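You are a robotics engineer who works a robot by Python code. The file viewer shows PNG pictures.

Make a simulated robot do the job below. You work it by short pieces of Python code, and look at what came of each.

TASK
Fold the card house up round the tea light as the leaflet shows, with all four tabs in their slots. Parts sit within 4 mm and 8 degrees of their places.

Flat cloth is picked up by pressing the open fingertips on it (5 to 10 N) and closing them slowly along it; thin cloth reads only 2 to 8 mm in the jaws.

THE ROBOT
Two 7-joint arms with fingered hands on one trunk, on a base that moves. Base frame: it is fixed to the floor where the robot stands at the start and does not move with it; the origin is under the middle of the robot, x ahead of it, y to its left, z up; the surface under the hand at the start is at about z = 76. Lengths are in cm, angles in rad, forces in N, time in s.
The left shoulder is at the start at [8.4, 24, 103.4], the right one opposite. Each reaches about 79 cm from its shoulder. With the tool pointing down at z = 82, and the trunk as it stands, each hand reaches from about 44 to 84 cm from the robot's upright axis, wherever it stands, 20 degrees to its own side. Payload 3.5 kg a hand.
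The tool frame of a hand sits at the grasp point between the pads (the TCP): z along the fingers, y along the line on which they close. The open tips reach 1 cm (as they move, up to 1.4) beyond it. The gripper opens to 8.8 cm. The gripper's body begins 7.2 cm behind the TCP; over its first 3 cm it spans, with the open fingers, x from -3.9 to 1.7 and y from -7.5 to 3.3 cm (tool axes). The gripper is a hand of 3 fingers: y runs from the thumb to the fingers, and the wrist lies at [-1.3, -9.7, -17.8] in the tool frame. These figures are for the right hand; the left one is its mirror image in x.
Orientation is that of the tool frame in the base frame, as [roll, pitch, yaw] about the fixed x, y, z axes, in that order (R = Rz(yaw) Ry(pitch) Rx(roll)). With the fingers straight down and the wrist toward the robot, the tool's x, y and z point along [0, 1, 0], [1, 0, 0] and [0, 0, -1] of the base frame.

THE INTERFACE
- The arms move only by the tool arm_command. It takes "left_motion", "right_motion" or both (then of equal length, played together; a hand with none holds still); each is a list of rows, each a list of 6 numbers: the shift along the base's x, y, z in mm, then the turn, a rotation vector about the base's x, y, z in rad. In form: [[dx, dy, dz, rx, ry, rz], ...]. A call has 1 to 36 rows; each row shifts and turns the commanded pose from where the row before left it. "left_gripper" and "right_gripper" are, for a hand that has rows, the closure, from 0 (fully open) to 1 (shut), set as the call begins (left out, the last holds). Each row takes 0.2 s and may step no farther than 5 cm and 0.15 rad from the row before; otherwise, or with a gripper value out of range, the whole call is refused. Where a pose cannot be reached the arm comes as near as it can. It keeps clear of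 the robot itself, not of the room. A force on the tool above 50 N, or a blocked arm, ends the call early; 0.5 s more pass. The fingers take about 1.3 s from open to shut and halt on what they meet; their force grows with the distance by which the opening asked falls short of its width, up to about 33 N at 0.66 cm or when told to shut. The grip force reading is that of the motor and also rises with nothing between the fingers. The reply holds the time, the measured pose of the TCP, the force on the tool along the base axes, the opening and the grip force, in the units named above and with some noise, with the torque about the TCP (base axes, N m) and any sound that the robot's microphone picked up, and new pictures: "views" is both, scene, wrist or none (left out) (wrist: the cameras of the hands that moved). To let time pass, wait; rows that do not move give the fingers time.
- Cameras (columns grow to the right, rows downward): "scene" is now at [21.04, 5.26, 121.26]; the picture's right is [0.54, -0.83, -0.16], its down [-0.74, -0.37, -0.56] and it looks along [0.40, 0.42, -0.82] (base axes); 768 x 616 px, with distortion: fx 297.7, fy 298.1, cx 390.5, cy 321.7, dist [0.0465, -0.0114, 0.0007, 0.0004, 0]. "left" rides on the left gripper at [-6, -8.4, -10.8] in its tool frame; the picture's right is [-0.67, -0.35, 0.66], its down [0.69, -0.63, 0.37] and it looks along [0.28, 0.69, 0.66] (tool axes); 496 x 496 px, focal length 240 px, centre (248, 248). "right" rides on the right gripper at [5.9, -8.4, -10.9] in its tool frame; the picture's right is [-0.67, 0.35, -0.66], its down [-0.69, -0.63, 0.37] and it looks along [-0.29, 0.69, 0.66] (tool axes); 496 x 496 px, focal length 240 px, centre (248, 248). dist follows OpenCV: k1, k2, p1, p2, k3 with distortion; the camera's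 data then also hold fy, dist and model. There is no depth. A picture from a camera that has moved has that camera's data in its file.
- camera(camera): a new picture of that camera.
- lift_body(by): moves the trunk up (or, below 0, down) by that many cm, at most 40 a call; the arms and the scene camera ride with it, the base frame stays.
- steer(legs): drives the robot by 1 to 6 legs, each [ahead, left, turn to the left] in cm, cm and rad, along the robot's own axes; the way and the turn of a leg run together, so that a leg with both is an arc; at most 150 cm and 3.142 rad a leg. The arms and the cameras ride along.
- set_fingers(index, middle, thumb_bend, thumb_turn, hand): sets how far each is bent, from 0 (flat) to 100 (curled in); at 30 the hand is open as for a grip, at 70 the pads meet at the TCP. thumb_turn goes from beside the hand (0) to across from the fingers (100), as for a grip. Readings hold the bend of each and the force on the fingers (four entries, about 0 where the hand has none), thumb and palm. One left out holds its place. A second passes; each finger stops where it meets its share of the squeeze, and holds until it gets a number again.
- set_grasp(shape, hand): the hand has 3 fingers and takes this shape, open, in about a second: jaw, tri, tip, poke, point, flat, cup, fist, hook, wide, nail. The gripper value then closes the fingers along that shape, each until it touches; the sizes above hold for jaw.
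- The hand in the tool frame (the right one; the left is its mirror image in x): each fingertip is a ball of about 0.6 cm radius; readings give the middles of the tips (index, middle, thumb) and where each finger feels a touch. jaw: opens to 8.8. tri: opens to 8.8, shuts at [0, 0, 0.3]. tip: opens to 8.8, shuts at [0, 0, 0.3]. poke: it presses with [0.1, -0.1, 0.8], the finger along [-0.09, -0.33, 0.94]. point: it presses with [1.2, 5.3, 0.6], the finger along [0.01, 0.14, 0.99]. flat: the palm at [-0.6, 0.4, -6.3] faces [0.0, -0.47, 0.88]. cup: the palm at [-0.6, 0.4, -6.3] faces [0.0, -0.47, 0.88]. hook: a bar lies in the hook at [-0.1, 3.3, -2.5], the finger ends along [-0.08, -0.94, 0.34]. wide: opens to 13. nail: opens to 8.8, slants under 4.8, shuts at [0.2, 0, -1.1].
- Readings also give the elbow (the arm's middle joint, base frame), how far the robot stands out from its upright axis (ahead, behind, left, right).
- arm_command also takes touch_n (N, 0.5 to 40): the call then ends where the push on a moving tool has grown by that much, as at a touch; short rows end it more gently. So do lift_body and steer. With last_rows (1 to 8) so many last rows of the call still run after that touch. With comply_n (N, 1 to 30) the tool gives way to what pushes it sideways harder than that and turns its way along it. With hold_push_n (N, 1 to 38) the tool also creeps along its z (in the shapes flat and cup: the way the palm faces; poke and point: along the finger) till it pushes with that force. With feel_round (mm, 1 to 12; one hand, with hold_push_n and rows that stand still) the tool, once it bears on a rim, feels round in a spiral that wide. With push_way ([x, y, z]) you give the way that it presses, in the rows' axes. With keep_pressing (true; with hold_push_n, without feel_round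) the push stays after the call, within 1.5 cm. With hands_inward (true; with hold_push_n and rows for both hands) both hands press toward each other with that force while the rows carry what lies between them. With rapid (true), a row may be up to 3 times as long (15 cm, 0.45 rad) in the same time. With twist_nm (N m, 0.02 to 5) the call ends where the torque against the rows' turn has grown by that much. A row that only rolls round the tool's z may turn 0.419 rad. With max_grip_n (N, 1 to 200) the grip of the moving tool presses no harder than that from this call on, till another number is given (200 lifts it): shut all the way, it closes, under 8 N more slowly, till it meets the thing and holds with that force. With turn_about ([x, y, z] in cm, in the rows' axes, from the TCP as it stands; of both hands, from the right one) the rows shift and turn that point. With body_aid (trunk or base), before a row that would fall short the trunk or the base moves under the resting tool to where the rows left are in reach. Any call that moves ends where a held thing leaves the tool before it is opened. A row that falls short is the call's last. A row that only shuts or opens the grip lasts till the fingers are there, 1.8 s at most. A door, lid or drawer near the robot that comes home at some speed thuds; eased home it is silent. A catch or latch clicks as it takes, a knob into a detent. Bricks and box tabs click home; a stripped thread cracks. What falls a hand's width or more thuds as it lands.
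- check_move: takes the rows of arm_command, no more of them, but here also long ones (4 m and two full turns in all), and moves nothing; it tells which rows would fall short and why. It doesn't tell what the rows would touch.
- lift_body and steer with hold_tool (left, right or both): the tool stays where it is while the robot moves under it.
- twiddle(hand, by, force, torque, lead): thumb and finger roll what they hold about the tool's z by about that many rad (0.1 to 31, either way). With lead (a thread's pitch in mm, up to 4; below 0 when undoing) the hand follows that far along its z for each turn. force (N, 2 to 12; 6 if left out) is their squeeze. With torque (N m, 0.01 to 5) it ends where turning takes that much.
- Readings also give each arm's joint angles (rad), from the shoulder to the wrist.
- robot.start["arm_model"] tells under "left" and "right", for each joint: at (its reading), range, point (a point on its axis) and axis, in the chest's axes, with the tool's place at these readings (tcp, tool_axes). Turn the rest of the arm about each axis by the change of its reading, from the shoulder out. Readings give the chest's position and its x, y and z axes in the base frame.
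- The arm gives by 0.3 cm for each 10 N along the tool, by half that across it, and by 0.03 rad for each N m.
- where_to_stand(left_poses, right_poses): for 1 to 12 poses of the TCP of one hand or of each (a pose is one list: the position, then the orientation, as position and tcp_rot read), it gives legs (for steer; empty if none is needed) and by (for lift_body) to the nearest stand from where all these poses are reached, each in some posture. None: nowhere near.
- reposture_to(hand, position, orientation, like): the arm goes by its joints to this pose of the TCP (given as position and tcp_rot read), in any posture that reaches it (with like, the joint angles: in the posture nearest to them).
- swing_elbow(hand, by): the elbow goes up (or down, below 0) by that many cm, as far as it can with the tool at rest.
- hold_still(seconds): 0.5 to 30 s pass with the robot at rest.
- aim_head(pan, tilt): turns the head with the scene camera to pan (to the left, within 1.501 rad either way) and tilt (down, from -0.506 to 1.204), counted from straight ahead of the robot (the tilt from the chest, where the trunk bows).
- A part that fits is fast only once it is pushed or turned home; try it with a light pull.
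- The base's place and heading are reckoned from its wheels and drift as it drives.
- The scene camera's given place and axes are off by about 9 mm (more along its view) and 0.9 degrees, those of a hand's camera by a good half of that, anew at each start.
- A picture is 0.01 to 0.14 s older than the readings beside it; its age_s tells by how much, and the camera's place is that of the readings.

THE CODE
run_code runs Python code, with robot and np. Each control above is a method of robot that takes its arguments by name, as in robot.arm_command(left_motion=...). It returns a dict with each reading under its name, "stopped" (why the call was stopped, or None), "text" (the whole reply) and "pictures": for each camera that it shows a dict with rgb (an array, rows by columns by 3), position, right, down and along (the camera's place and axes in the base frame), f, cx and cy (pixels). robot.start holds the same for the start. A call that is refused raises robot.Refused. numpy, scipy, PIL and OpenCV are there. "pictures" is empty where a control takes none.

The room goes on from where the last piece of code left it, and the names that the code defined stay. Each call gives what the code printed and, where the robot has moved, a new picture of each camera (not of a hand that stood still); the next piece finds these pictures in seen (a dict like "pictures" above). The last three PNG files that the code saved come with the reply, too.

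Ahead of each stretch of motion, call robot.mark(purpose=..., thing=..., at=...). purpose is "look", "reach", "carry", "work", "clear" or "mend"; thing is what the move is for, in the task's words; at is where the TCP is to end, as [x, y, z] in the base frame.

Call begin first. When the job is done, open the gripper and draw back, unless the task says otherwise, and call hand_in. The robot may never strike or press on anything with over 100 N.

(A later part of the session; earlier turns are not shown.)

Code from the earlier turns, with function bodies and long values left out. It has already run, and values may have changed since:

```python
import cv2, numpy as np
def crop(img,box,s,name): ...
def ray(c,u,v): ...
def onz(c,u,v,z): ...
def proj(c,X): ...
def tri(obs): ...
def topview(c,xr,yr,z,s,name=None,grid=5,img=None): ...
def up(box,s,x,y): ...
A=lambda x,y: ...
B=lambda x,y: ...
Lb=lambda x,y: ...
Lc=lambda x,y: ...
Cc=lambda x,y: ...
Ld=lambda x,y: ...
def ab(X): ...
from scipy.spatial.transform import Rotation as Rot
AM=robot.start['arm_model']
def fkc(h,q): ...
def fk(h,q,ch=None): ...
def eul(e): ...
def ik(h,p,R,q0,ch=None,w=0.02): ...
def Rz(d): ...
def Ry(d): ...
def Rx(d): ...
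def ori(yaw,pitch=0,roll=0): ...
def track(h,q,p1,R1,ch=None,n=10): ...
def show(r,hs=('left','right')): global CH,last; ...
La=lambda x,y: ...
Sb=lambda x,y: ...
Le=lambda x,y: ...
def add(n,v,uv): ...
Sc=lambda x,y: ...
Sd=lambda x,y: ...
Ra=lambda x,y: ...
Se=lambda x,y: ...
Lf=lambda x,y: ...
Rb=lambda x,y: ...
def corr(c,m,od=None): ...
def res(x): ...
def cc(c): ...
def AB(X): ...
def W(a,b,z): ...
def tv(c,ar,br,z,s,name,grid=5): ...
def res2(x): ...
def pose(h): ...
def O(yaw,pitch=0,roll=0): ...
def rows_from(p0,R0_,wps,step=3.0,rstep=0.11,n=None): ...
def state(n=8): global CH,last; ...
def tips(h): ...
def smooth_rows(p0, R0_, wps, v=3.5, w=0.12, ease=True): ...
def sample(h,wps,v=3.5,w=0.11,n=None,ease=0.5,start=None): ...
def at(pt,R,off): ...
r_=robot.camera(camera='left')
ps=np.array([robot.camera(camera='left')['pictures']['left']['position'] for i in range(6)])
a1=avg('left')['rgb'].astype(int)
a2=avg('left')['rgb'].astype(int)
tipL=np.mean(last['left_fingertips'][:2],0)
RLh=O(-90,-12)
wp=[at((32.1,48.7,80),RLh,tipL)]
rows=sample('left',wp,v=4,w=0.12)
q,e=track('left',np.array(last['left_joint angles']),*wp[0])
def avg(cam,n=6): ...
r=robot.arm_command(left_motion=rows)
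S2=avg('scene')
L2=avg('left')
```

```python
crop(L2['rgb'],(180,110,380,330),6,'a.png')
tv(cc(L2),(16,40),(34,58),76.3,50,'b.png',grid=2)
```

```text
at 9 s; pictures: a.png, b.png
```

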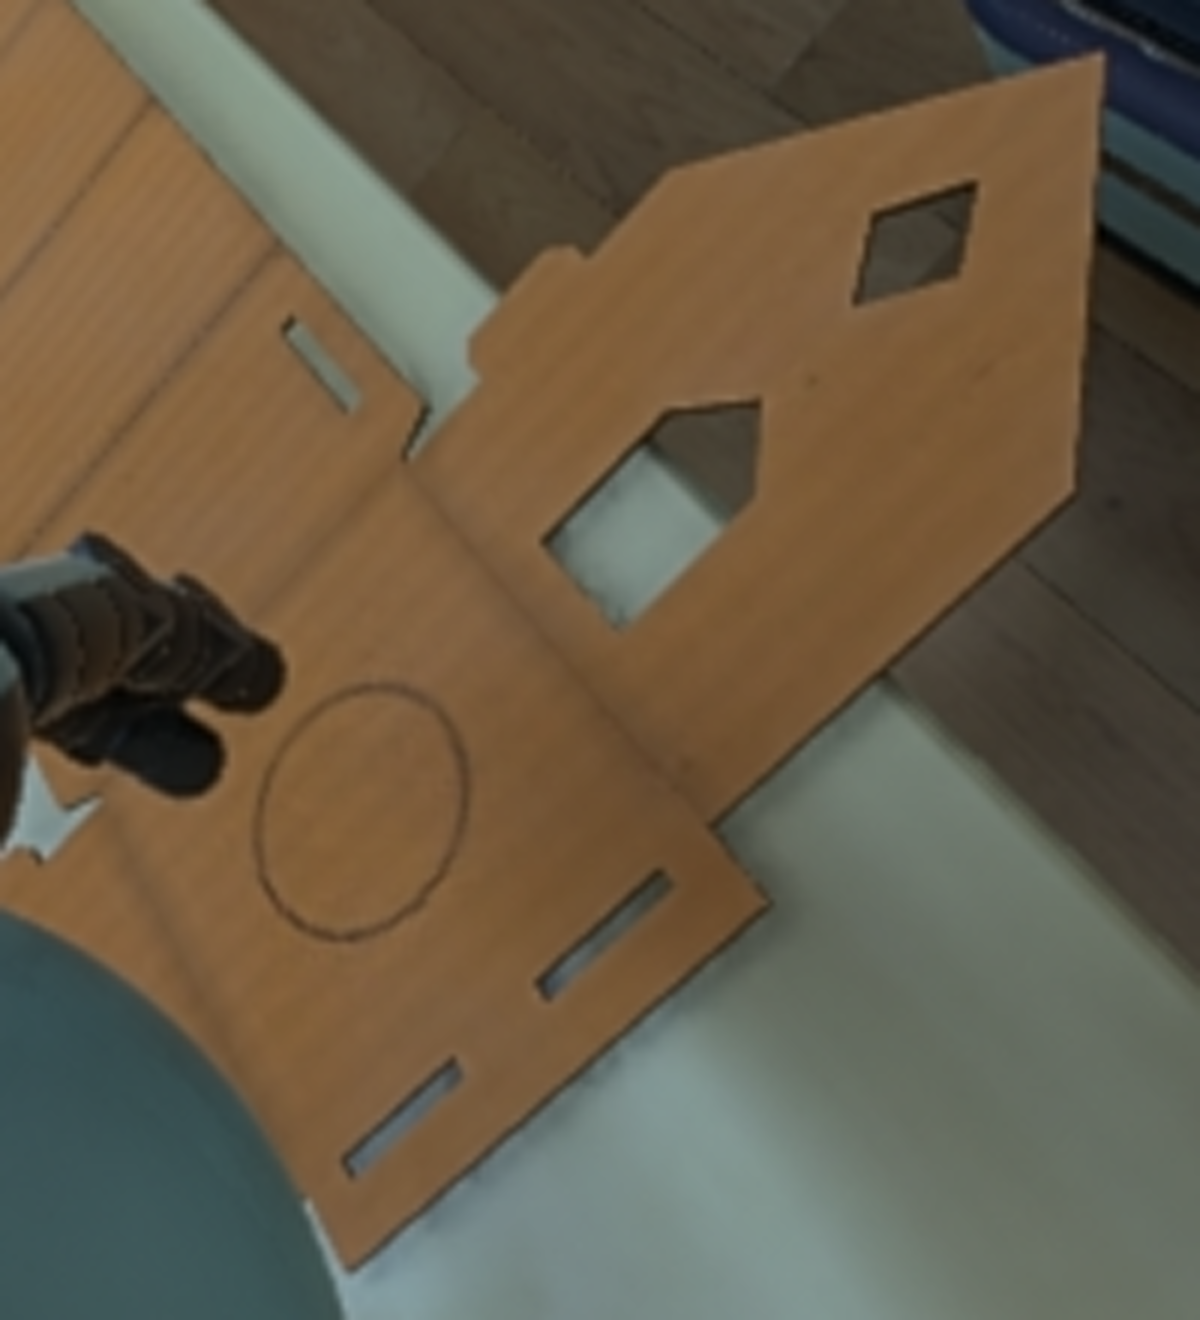

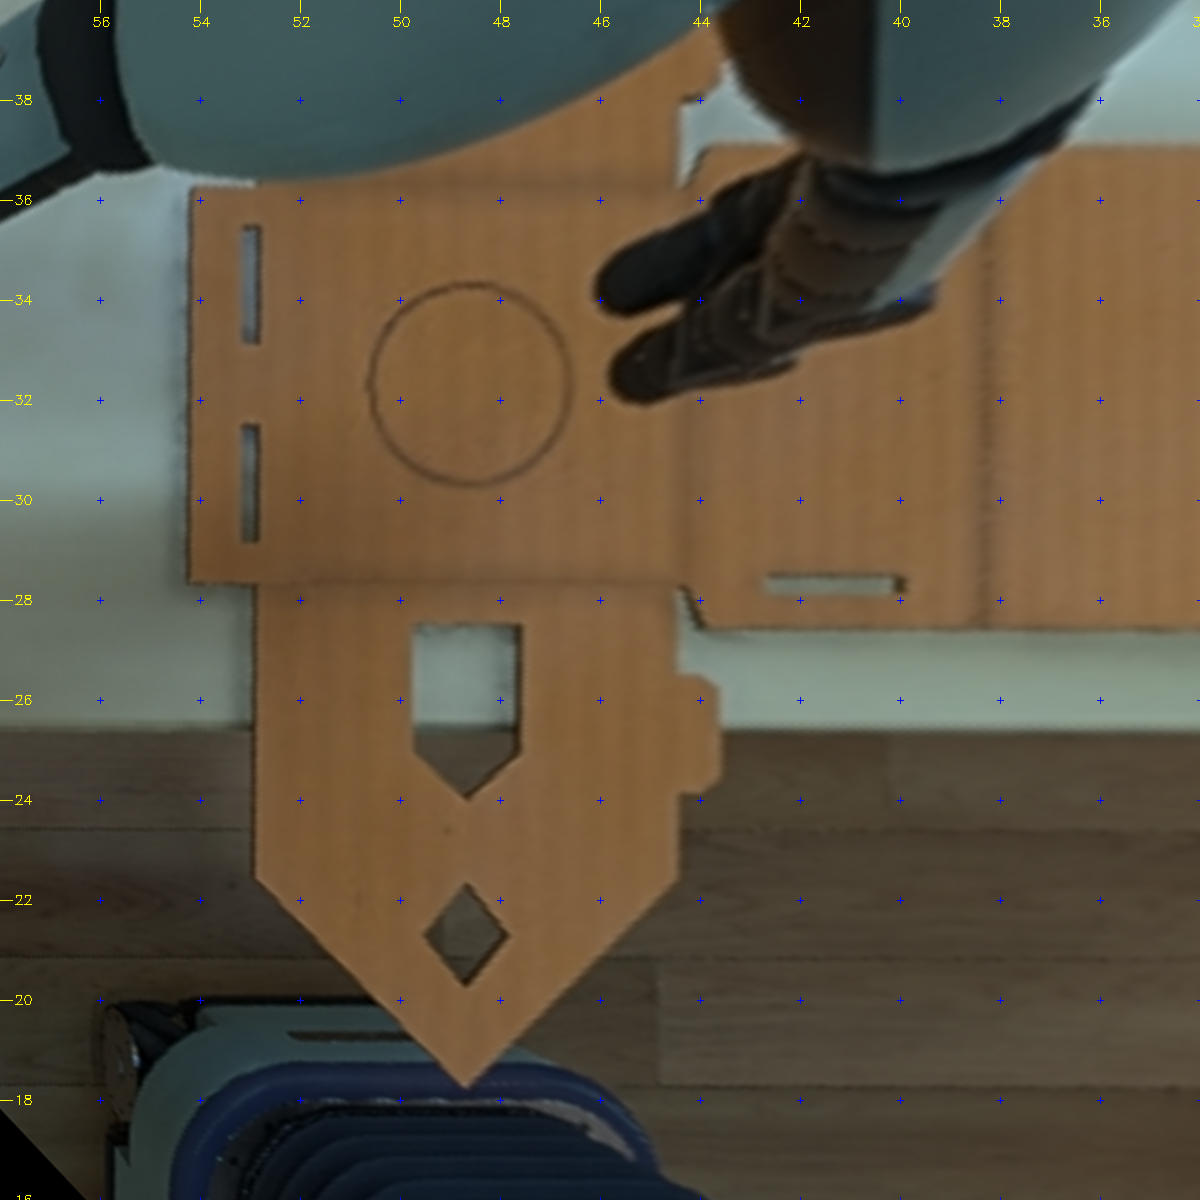

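```python
def drow(da,db,dz,n=1,rv=(0,0,0)):
    d=W(da,db,dz)*10/n;return [[float(x) for x in np.r_[d,np.array(rv)/n]]]*n
robot.mark(purpose='reach',thing='card house floor',at=[float(x) for x in (pose('left')[0]+W(0.45,-0.3,-3.2)).round(1)])
rows=drow(0.45,-0.3,-2.4,3)+drow(0,0,-1.5,6)
r=robot.arm_command(left_motion=rows,touch_n=2.0);show(r,('left',));print(tips('left').round(2));print(r['text'][:300])
```

```text
t 11.8 stopped stopped in row 9 (left hand): the force on the tool changed by as much as was asked; the commanded pose now lies on the row's line, as far along as the tool got
left [23.45, 59.56, 77.18] [-2.933, -0.002, 0.15] F [-0.5, -0.2, -0.2] T [-0.01, -0.01, -0.02] open 12.98 bend [12.0, 15.0, 0.0, 100.0] ff [0.0, 0.1, 0.0, 0.1, 0.0, 0.0] 
   q [1.016, 1.056, -0.372, 1.061, 2.236, -2.065, -0.796] elb [-4.71, 59.33, 94.56]
[[31.58 48.22 76.99]
 [32.87 48.25 76.76]
 [32.1  62.11 79.93]]
t: 11.8
left_position: [23.45, 59.56, 77.18]
left_tcp_rot: [-2.933, -0.002, 0.15]
left_wrist_force: [-0.5, -0.2, -0.2]
left_torque: [-0.01, -0.01, -0.02]
left_opening: 12.98
left_grasp_force: 0.0
left_shape: wide
left_bend: [12.0, 15.0, 0.0, 100.0]
left_finger forces: [0.0, 0.1, 0.0, 0.1, 0.0, 0.0]
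at 12 s; pictures: scene, left
```

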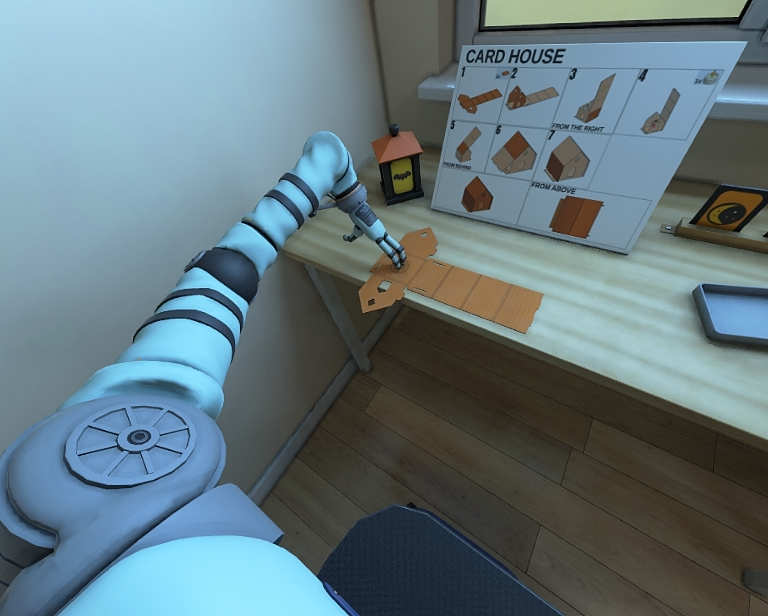

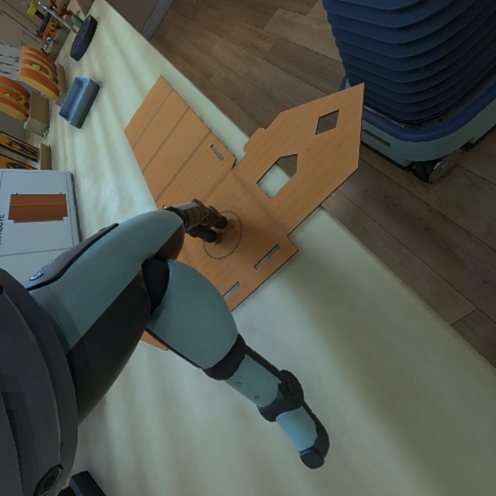

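```python
p,R=pose('left');tgt=p+W(-1.5,-14,0)
robot.mark(purpose='carry',thing='card house',at=[float(x) for x in (p+W(-4.3,-27,0)).round(1)])
rows=[[0.]*6]*3+sample('left',[(tgt,R)],v=1.5)
r=robot.arm_command(left_motion=rows,hold_push_n=5,push_way=[0,0,-1],keep_pressing=True);show(r,('left',));print(tips('left').round(2))
L3=avg('left');S3=avg('scene')
tv(cc(S3),(10,55),(-10,60),76.15,16,'a.png')
```

```text
t 15.3 stopped None
left [24.04, 45.62, 76.9] [-2.937, -0.001, 0.155] F [0.1, 1.2, 3.8] T [-0.26, -0.09, 0.04] open 12.98 bend [12.0, 15.0, 0.0, 100.0] ff [0.1, 5.7, 0.0, 0.0, 0.1, 0.0] 
   q [0.997, 0.974, -0.473, 1.461, 2.124, -1.89, -0.461] elb [-3.61, 57.75, 92.05]
[[30.14 34.34 76.74]
 [31.43 34.35 76.61]
 [30.59 48.25 79.63]]
at 15 s; pictures: scene, left, a.png
```

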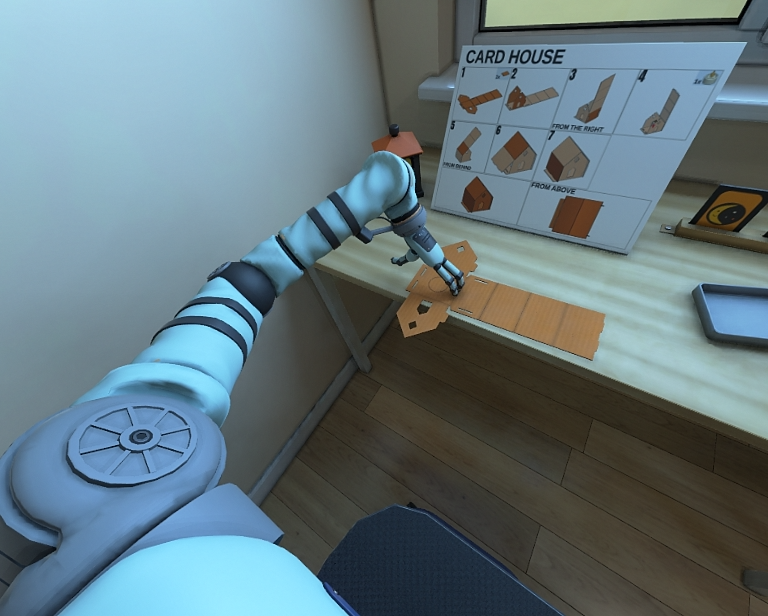

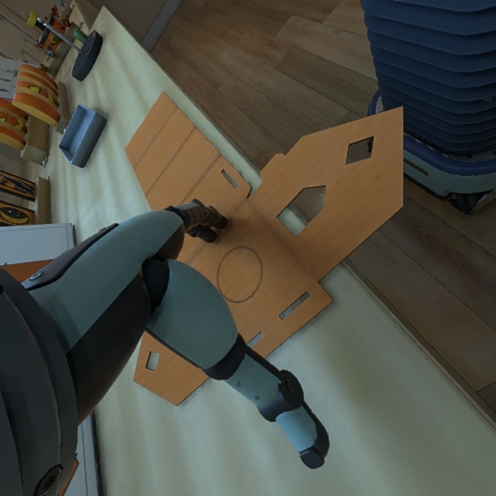

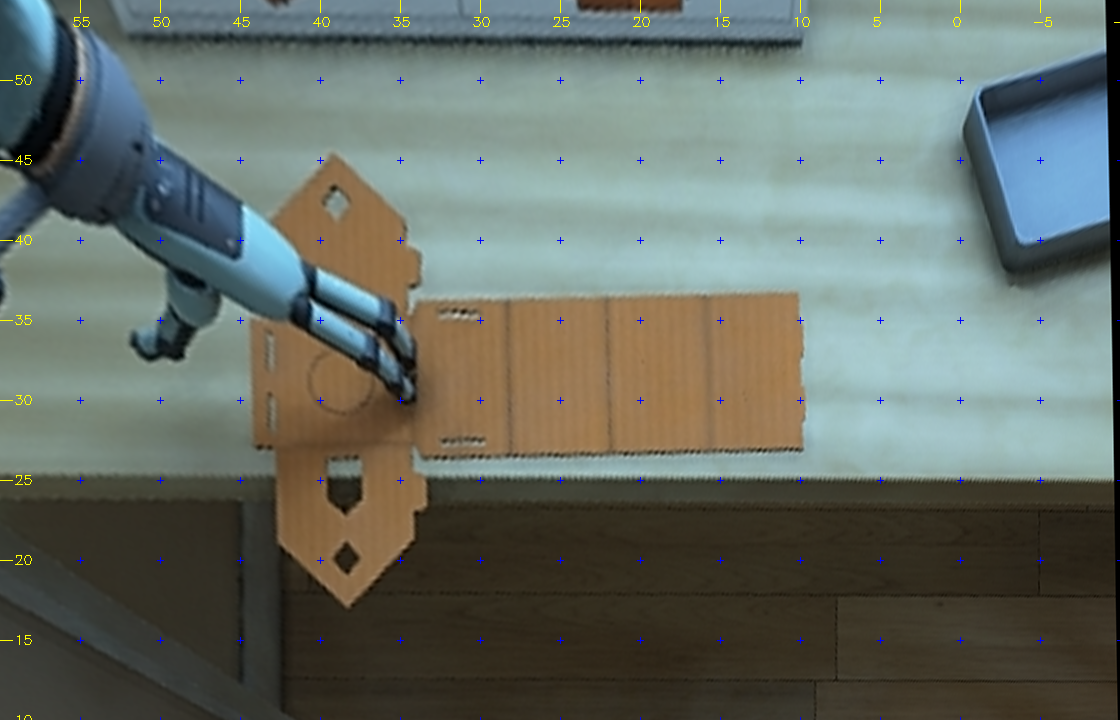

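```python
p,R=pose('left');tgt=p+W(-3.1,-17.5,0)
robot.mark(purpose='carry',thing='card house',at=[float(x) for x in tgt.round(1)])
rows=[[0.]*6]*3+sample('left',[(tgt,R)],v=1.1)
r=robot.arm_command(left_motion=rows,hold_push_n=8,push_way=[0,0,-1],keep_pressing=True);show(r,('left',));print(tips('left').round(2))
L4=avg('left');S4=avg('scene')
tv(cc(S4),(10,55),(-10,40),76.15,22,'a.png')
tv(cc(L4),(12,44),(6,36),76.15,36,'b.png',grid=2)
```

```text
t 20.5 stopped None
left [23.55, 27.78, 76.85] [-2.95, -0.004, 0.154] F [1.1, 3.4, 7.5] T [-0.59, -0.19, 0.02] open 12.96 bend [13.0, 15.0, 0.0, 100.0] ff [0.4, 9.0, 0.1, 0.1, 0.1, 0.0] 
   q [1.134, 0.731, -0.684, 1.655, 1.904, -1.761, -0.086] elb [1.7, 51.51, 90.34]
[[27.01 16.84 76.7 ]
 [28.38 16.78 76.65]
 [27.47 30.72 79.49]]
at 20 s; pictures: scene, left, a.png, b.png
```

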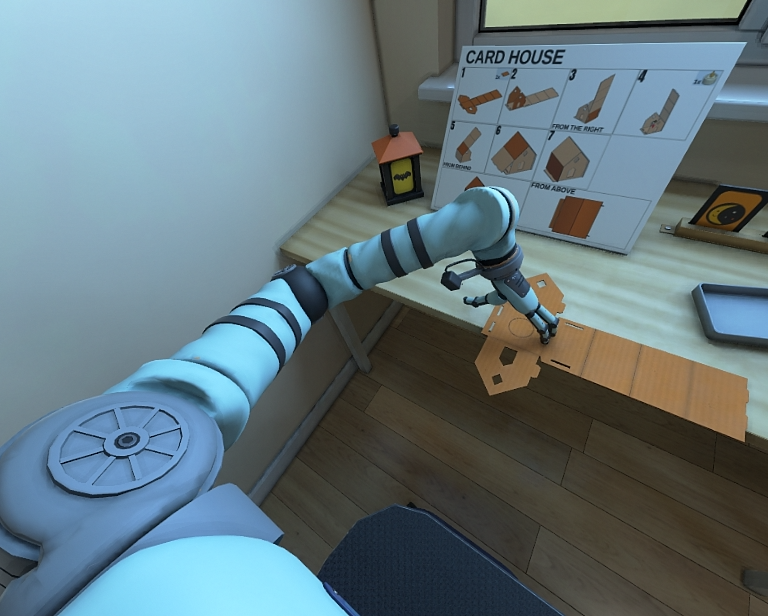

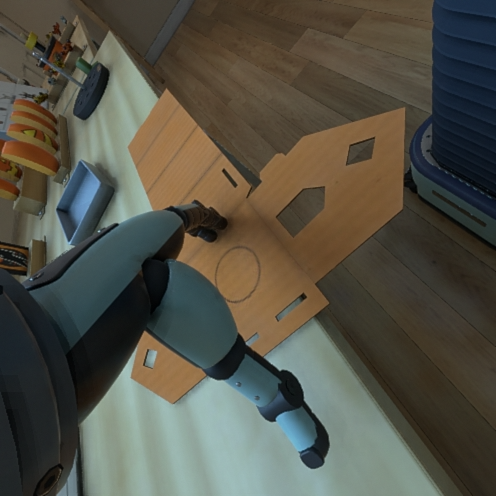

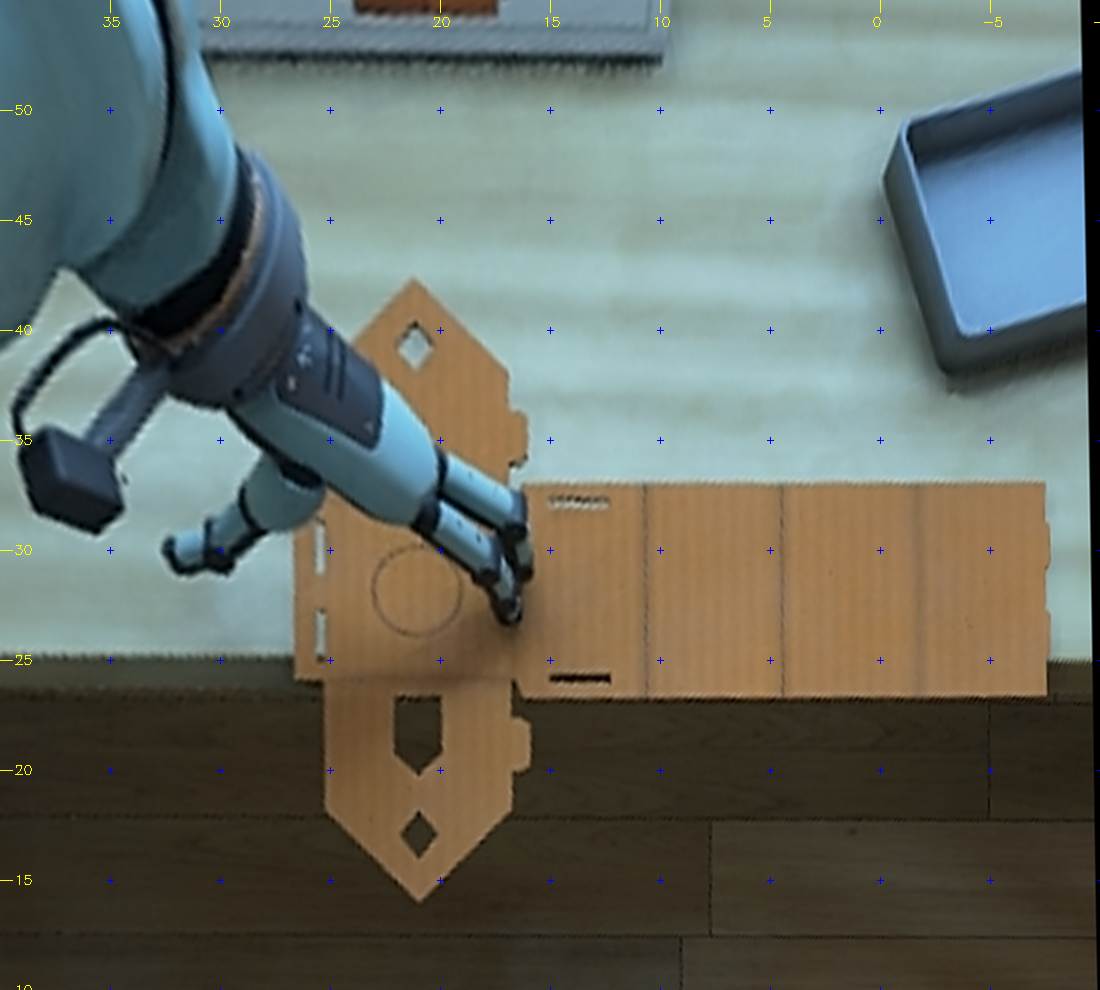

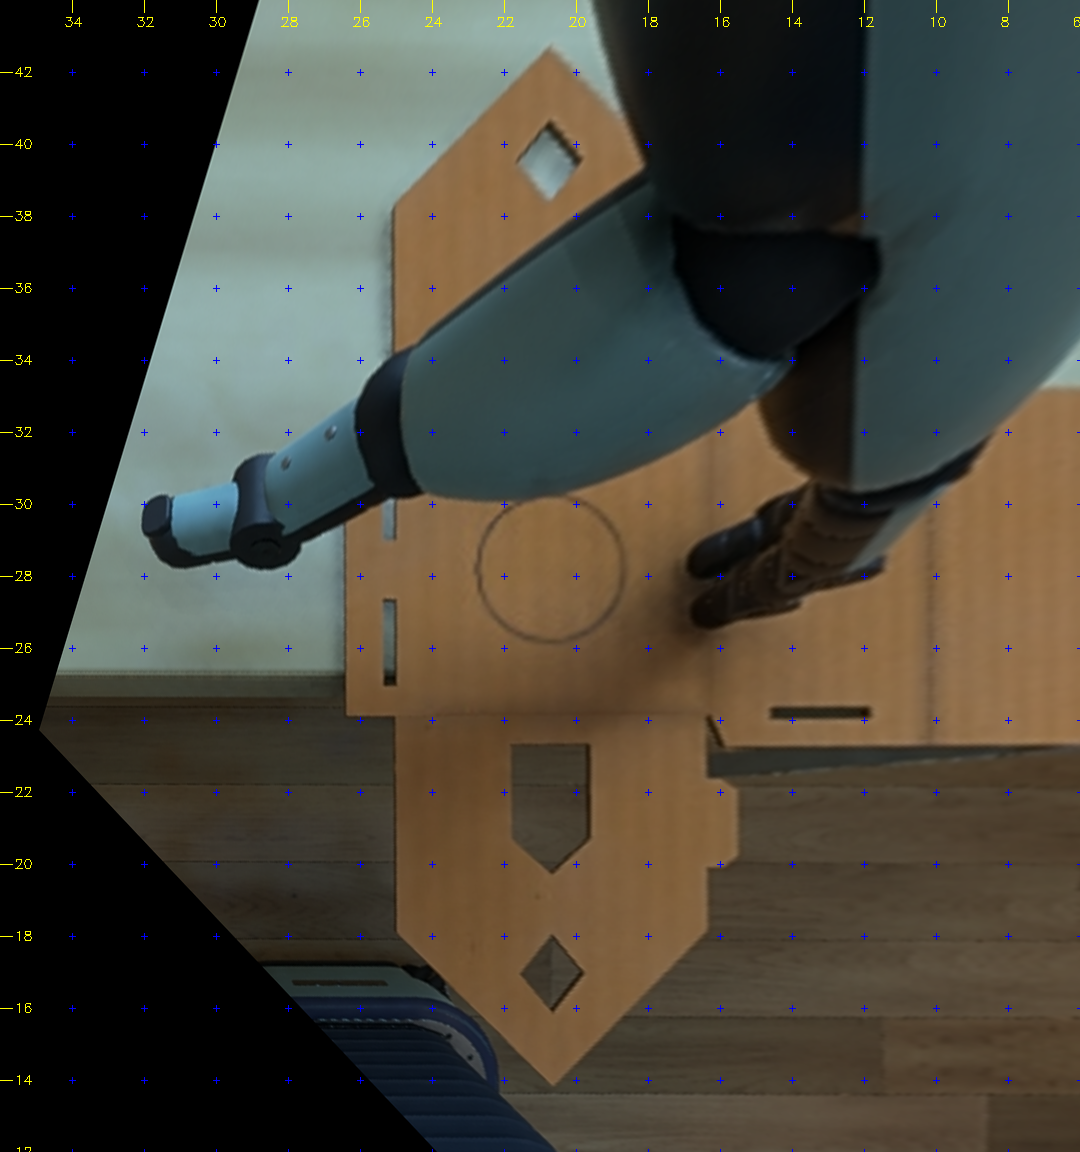

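```python
CA,CB,CZ=28.2,20.8,76.15
def C(u,v,z): return (CA+v,CB-u,CZ+z)
robot.mark(purpose='reach',thing='back gable',at=[float(x) for x in W(37,6,80).round(1)])
r=robot.set_grasp(shape='flat',hand='right');show(r);print(r['right_fingertips'])
iR=np.array([0.88,7.76,-1.57]);mR=np.array([-0.88,8.53,-1.12])
for yaw in (80,70):
    RRb=O(yaw,10)
    wpR=[at(C(12,9,8),RRb,iR),at(C(7,10.6,2.0),RRb,iR)]
    rowsR=sample('right',wpR,v=4,w=0.12)
    print(len(rowsR),robot.check_move(right_motion=rowsR)['text'])
    q,e=track('right',np.array(last['right_joint angles']),*wpR[1]);print(q.round(2),e,AB(fk('right',q)[2][3:]).round(1))
```

```text
t 21.4 stopped None
left [23.56, 27.73, 76.88] [-2.948, -0.003, 0.155] F [-0.2, 2.7, 5.8] T [-0.42, -0.13, 0.04] open 12.97 bend [14.0, 15.0, 0.0, 100.0] ff [0.3, 7.6, 0.0, 0.1, 0.0, 0.0] 
   q [1.138, 0.73, -0.688, 1.653, 1.904, -1.763, -0.08] elb [1.97, 51.39, 90.68]
right [22.02, -15.01, 97.75] [-3.138, 0.0, 1.716] F [0.5, 0.3, 0.6] T [0.02, 0.02, 0.03] open 0.0 bend [3.0, 2.0, 34.0, 12.0] ff [0.0, 0.0, 0.0, 0.0, 0.0, 0.0] 
   q [1.22, 1.991, -0.63, 2.33, -1.96, 1.316, -2.59] elb [-6.67, -39.22, 115.12]
[[0.91, 7.77, -1.72], [-0.97, 8.69, -1.37], [4.2, 4.37, -3.72]]
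18 right hand would fall short: row 9, 10, 11, 12, 13, 14, 15 (row 9: joint 7 at its end (1 is at the shoulder); short by 2.6 cm and 0.14 rad; another posture of the arm reaches the last pose; with body_aid the robot looks for a place from which the rows are in reach)
right fingertips at the last pose, as now bent (base frame): [[36.1, 19.5, 78.5], [38.0, 20.4, 78.4], [32.7, 15.8, 79.9]]
[ 2.02  0.56 -2.52  1.06 -2.23 -0.89 -1.73] 0.002820148459859683 [[ 15.7 -12.2 108.9]
 [ 24.1 -10.8 104.4]
 [ 37.4  -6.3  91.1]
 [ 38.1  -2.3  87.3]]
16 right hand would fall short: row 9, 10, 11, 12, 13 (row 9: joint 7 at its end (1 is at the shoulder); short by 2.9 cm and 0.122 rad; another posture of the arm reaches the last pose; with body_aid the robot looks for a place from which the rows are in reach)
right fingertips at the last pose, as now bent (base frame): [[36.1, 19.5, 78.5], [38.1, 20.1, 78.4], [32.1, 16.5, 80.0]]
[ 2.1   0.6  -2.55  1.29 -2.06 -0.63 -1.93] 0.012302819250075864 [[ 15.2 -12.8 111.6]
 [ 22.8 -11.  106.1]
 [ 34.   -5.7  91.1]
 [ 35.3  -2.   87.3]]
at 21 s; pictures: scene, right
```

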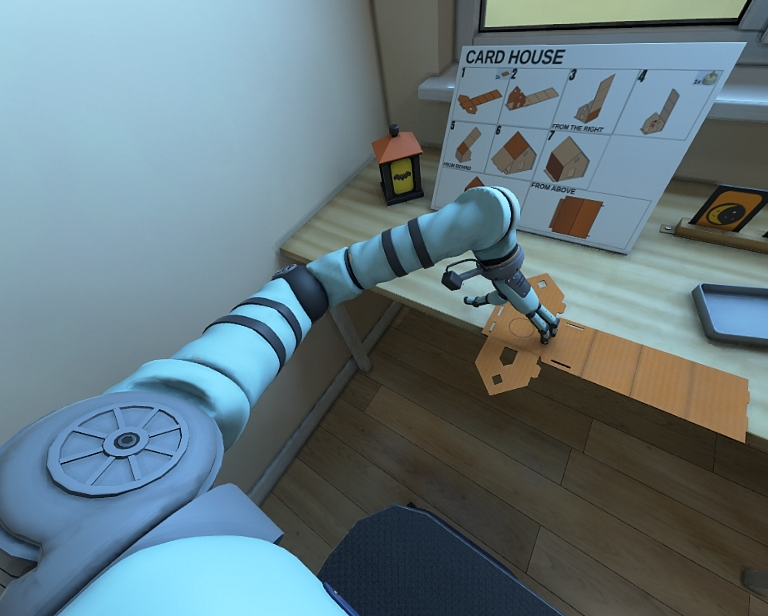

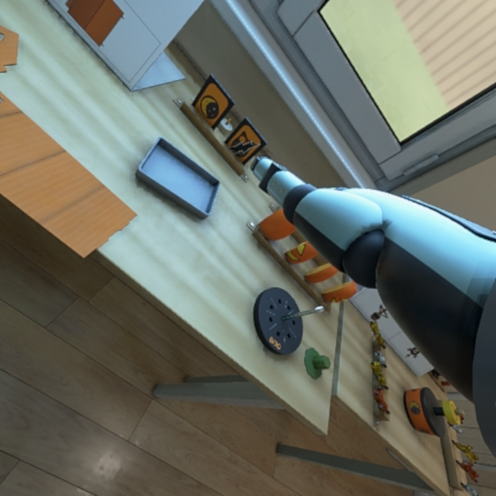

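```python
iR=np.array([0.88,7.76,-1.6]);mR=np.array([-0.88,8.53,-1.15])
seq=[at(C(1.5,10.6,1.3),O(80,10),iR),at(C(1.5,2.5,6.5),O(80,10),iR),at(C(8,-4,6.5),O(80,10),iR),at(C(1.5,-10.5,-1.5),O(75,10),mR),at(C(1.5,-2.5,6.5),O(75,10),mR),at(C(12,-4,-1.5),O(50,10),mR),at(C(5,0,4.5),O(75,5),mR),at(C(4,0,12),O(75,0),mR),at(C(-2,0,10),O(75,-20),mR)]
rng=np.random.default_rng(0);lo,hi=np.array(AM['right']['range']).T
sols=[]
for i in range(40):
    q,e=ik('right',*seq[0],rng.uniform(lo,hi),w=0.01)
    if e<0.1: sols.append(q)
sols.sort(key=lambda q:(np.sign(q[5]),q[4]))
for q in sols:
    qq=q.copy();m=[];es=[]
    for p,R in seq[1:]:
        qq,e=track('right',qq,p,R,n=4);m.append(np.min(np.minimum(qq-lo,hi-qq)));es.append(e)
    print(q.round(2),AB(fk('right',q)[2][3]).round(0),'marg',np.round(min(m),2),'err',np.round(max(es),2))
```

```text
[ 1.87  0.57 -2.11  1.   -2.84 -0.73 -1.41] [ 16. -13. 105.] marg 0.02 err 0.2
[ 1.87  0.57 -2.11  1.   -2.84 -0.73 -1.41] [ 16. -13. 105.] marg 0.02 err 0.2
[ 1.88  0.56 -2.13  1.   -2.81 -0.73 -1.43] [ 16. -12. 105.] marg 0.02 err 0.2
[ 1.94  0.52 -2.28  1.   -2.58 -0.75 -1.54] [ 16. -11. 106.] marg 0.02 err 0.2
[ 2.02  0.42 -2.55  0.99 -2.16 -0.84 -1.71] [ 16.  -8. 108.] marg 0.02 err 0.2
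[ 2.02 -0.15  2.55  0.99 -0.67 -1.57 -1.59] [ 13.   5. 104.] marg 0.02 err 9.24
[ 1.25 -0.15  0.57  0.99  1.03 -1.98 -0.67] [ 9. -1. 87.] marg 0.02 err 0.0
[ 1.21 -0.08  0.41  0.99  1.15 -1.93 -0.62] [ 9. -3. 86.] marg 0.03 err 0.0
[ 1.2  -0.04  0.33  0.99  1.21 -1.9  -0.6 ] [ 9. -4. 86.] marg 0.13 err 0.0
[ 1.17  0.12  0.    0.99  1.44 -1.74 -0.55] [10. -8. 86.] marg 0.29 err 0.0
[ 1.2   0.32 -0.38  0.99  1.7  -1.49 -0.55] [ 11. -12.  88.] marg 0.28 err 0.0
[ 1.21  0.34 -0.42  0.99  1.72 -1.47 -0.56] [ 11. -12.  88.] marg 0.28 err 0.0
[ 1.23  0.39 -0.52  0.99  1.8  -1.4  -0.57] [ 12. -13.  89.] marg 0.28 err 0.0
[ 1.41  0.57 -1.06  1.    2.19 -1.06 -0.71] [ 14. -16.  94.] marg 0.26 err 0.0
[ 1.52  0.62 -1.32  1.    2.42 -0.92 -0.83] [ 14. -16.  97.] marg 0.25 err 0.0
[ 1.17  0.09  0.07  0.99 -2.84  1.77  1.48] [10. -7. 86.] marg 0.02 err 0.0
[ 1.17  0.13 -0.01  0.99 -2.75  1.73  1.53] [10. -8. 86.] marg 0.02 err 0.0
[ 1.19  0.29 -0.32  0.99 -2.38  1.53  1.7 ] [ 11. -11.  87.] marg 0.02 err 0.0
[ 1.23  0.38 -0.51  0.99 -2.15  1.4   1.77] [ 12. -13.  89.] marg 0.04 err 0.0
[ 1.46  0.59 -1.16  1.   -1.4   1.    1.86] [ 14. -16.  95.] marg 0.02 err 0.0
[ 1.71  0.63 -1.72  1.   -0.67  0.77  1.66] [ 15. -15. 102.] marg 0.18 err 0.0
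[ 1.73  0.62 -1.77  1.   -0.6   0.76  1.62] [ 15. -15. 102.] marg 0.16 err 0.0
[ 1.92  0.54 -2.22  1.    0.1   0.74  1.25] [ 16. -12. 106.] marg 0.02 err 0.0
[ 2.02  0.42 -2.55  0.99  0.54  0.84  0.99] [ 16.  -8. 108.] marg 0.02 err 0.0
[ 2.02 -0.15  2.55  0.99  1.55  1.57  0.62] [ 13.   5. 104.] marg 0.02 err 9.24
[ 2.02 -0.15  2.55  0.99  1.55  1.57  0.62] [ 13.   5. 104.] marg 0.02 err 9.24
[ 2.02 -0.15  2.55  0.99  1.55  1.57  0.62] [ 13.   5. 104.] marg 0.02 err 9.24
[ 2.02 -0.15  2.55  0.99  1.55  1.57  0.62] [ 13.   5. 104.] marg 0.02 err 9.24
[ 1.45 -0.31  1.15  1.    2.36  2.04  0.88] [ 9.  4. 91.] marg 0.02 err 0.0
at 21 s; pictures: none, as the robot has not moved
```

```python
q0=np.array(last['right_joint angles'])
for hov in (C(14,7,12),C(16,4,16)):
    pH,RH=at(hov,O(80,10),iR)
    qH,e=ik('right',pH,RH,np.array([1.3,0.6,-0.8,1.3,2.0,-1.2,-0.63]),w=0.05);print(qH.round(2),e)
    for t in np.linspace(0,1,9):
        p,R,pts=fk('right',q0+(qH-q0)*t);print('  tcp',AB(p).round(0),'tip',AB(p+R@mR).round(0),'elb',AB(pts[3]).round(0),'wr',AB(pts[5]).round(0))
```

```text
[ 1.28  0.95 -0.74  1.41  2.26 -1.38 -0.46] 6.103022606436324e-05
  tcp [ 19. -18.  98.] tip [ 28. -19.  99.] elb [-12. -38. 115.] wr [ 10. -19. 116.]
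  tcp [ 20.  -8. 101.] tip [ 29.  -9. 100.] elb [ -9. -38. 113.] wr [ 13. -20. 115.]
  tcp [ 24.  -2. 109.] tip [ 31.  -3. 105.] elb [ -6. -38. 110.] wr [ 16. -20. 114.]
  tcp [ 30.  -3. 117.] tip [ 36.  -2. 111.] elb [ -3. -37. 108.] wr [ 20. -20. 113.]
  tcp [ 39.  -9. 118.] tip [ 42.  -4. 112.] elb [ -0. -36. 106.] wr [ 23. -20. 111.]
  tcp [ 46. -14. 111.] tip [ 47.  -6. 107.] elb [  3. -35. 103.] wr [ 26. -19. 109.]
  tcp [ 47. -13.  99.] tip [48. -5. 98.] elb [  5. -33. 101.] wr [ 29. -18. 107.]
  tcp [43. -8. 89.] tip [44.  0. 91.] elb [  7. -30.  99.] wr [ 32. -16. 104.]
  tcp [35. -1. 85.] tip [37.  7. 88.] elb [  9. -27.  97.] wr [ 34. -13. 101.]
[ 1.28  1.09 -0.71  1.57  2.34 -1.39 -0.38] 8.44667167598673e-05
  tcp [ 19. -18.  98.] tip [ 28. -19.  99.] elb [-12. -38. 115.] wr [ 10. -19. 116.]
  tcp [ 20.  -8. 101.] tip [ 28.  -9. 100.] elb [-10. -38. 113.] wr [ 12. -20. 115.]
  tcp [ 22.  -2. 109.] tip [ 30.  -3. 105.] elb [ -7. -38. 111.] wr [ 15. -20. 115.]
  tcp [ 28.  -3. 117.] tip [ 34.  -1. 111.] elb [ -4. -38. 109.] wr [ 18. -20. 114.]
  tcp [ 36.  -8. 119.] tip [ 39.  -4. 112.] elb [ -2. -37. 107.] wr [ 21. -20. 113.]
  tcp [ 43. -13. 113.] tip [ 44.  -6. 109.] elb [  1. -36. 105.] wr [ 24. -19. 111.]
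  tcp [ 44. -13. 102.] tip [ 45.  -5. 101.] elb [  3. -34. 103.] wr [ 26. -18. 109.]
  tcp [40. -9. 93.] tip [41. -0. 94.] elb [  5. -33. 101.] wr [ 29. -17. 107.]
  tcp [32. -3. 89.] tip [34.  5. 92.] elb [  7. -30.  99.] wr [ 31. -15. 105.]
at 21 s; pictures: none, as the robot has not moved
```

```python
pH,RH=at(C(14,7,12),O(80,10),iR)
qH,e=ik('right',pH,RH,np.array([1.3,0.6,-0.8,1.3,2.0,-1.2,-0.63]),w=0.05)
robot.mark(purpose='reach',thing='back gable',at=[float(x) for x in pH.round(1)])
r=robot.reposture_to(hand='right',position=[float(x) for x in pH],orientation=[float(x) for x in Rot.from_matrix(RH).as_euler('xyz')],like=[float(x) for x in qH]);show(r);print(tips('right').round(2),r['right_fingertips'])
R5=avg('right');S5=avg('scene');L5=avg('left')
crop(R5['rgb'],(0,0,496,496),2.5,'a.png')
```

```text
t 26.3 stopped None
left [23.62, 27.52, 76.8] [-2.951, -0.004, 0.155] F [1.0, -1.8, 8.3] T [-0.61, -0.18, 0.1] open 12.98 bend [13.0, 15.0, 0.0, 100.0] ff [0.2, 17.1, 0.0, 0.1, 0.0, 0.0] 
   q [1.133, 0.73, -0.684, 1.66, 1.901, -1.759, -0.08] elb [1.61, 51.69, 90.34]
right [34.6, 4.61, 85.31] [2.966, -0.001, 3.119] F [0.1, 0.2, -0.7] T [0.02, -0.02, 0.04] open 0.0 bend [1.0, 1.0, 32.0, 0.0] ff [0.1, 0.0, 0.0, 0.0, 0.1, 0.0] 
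   q [1.278, 0.962, -0.74, 1.424, 2.265, -1.377, -0.456] elb [12.65, -25.95, 96.99]
[[35.26  6.84 88.36]
 [37.24  7.62 88.48]
 [32.24  4.07 90.11]] [[0.91, 7.77, -1.72], [-0.91, 8.88, -1.65], [3.41, 4.88, -4.01]]
at 26 s; pictures: scene, right, a.png
```

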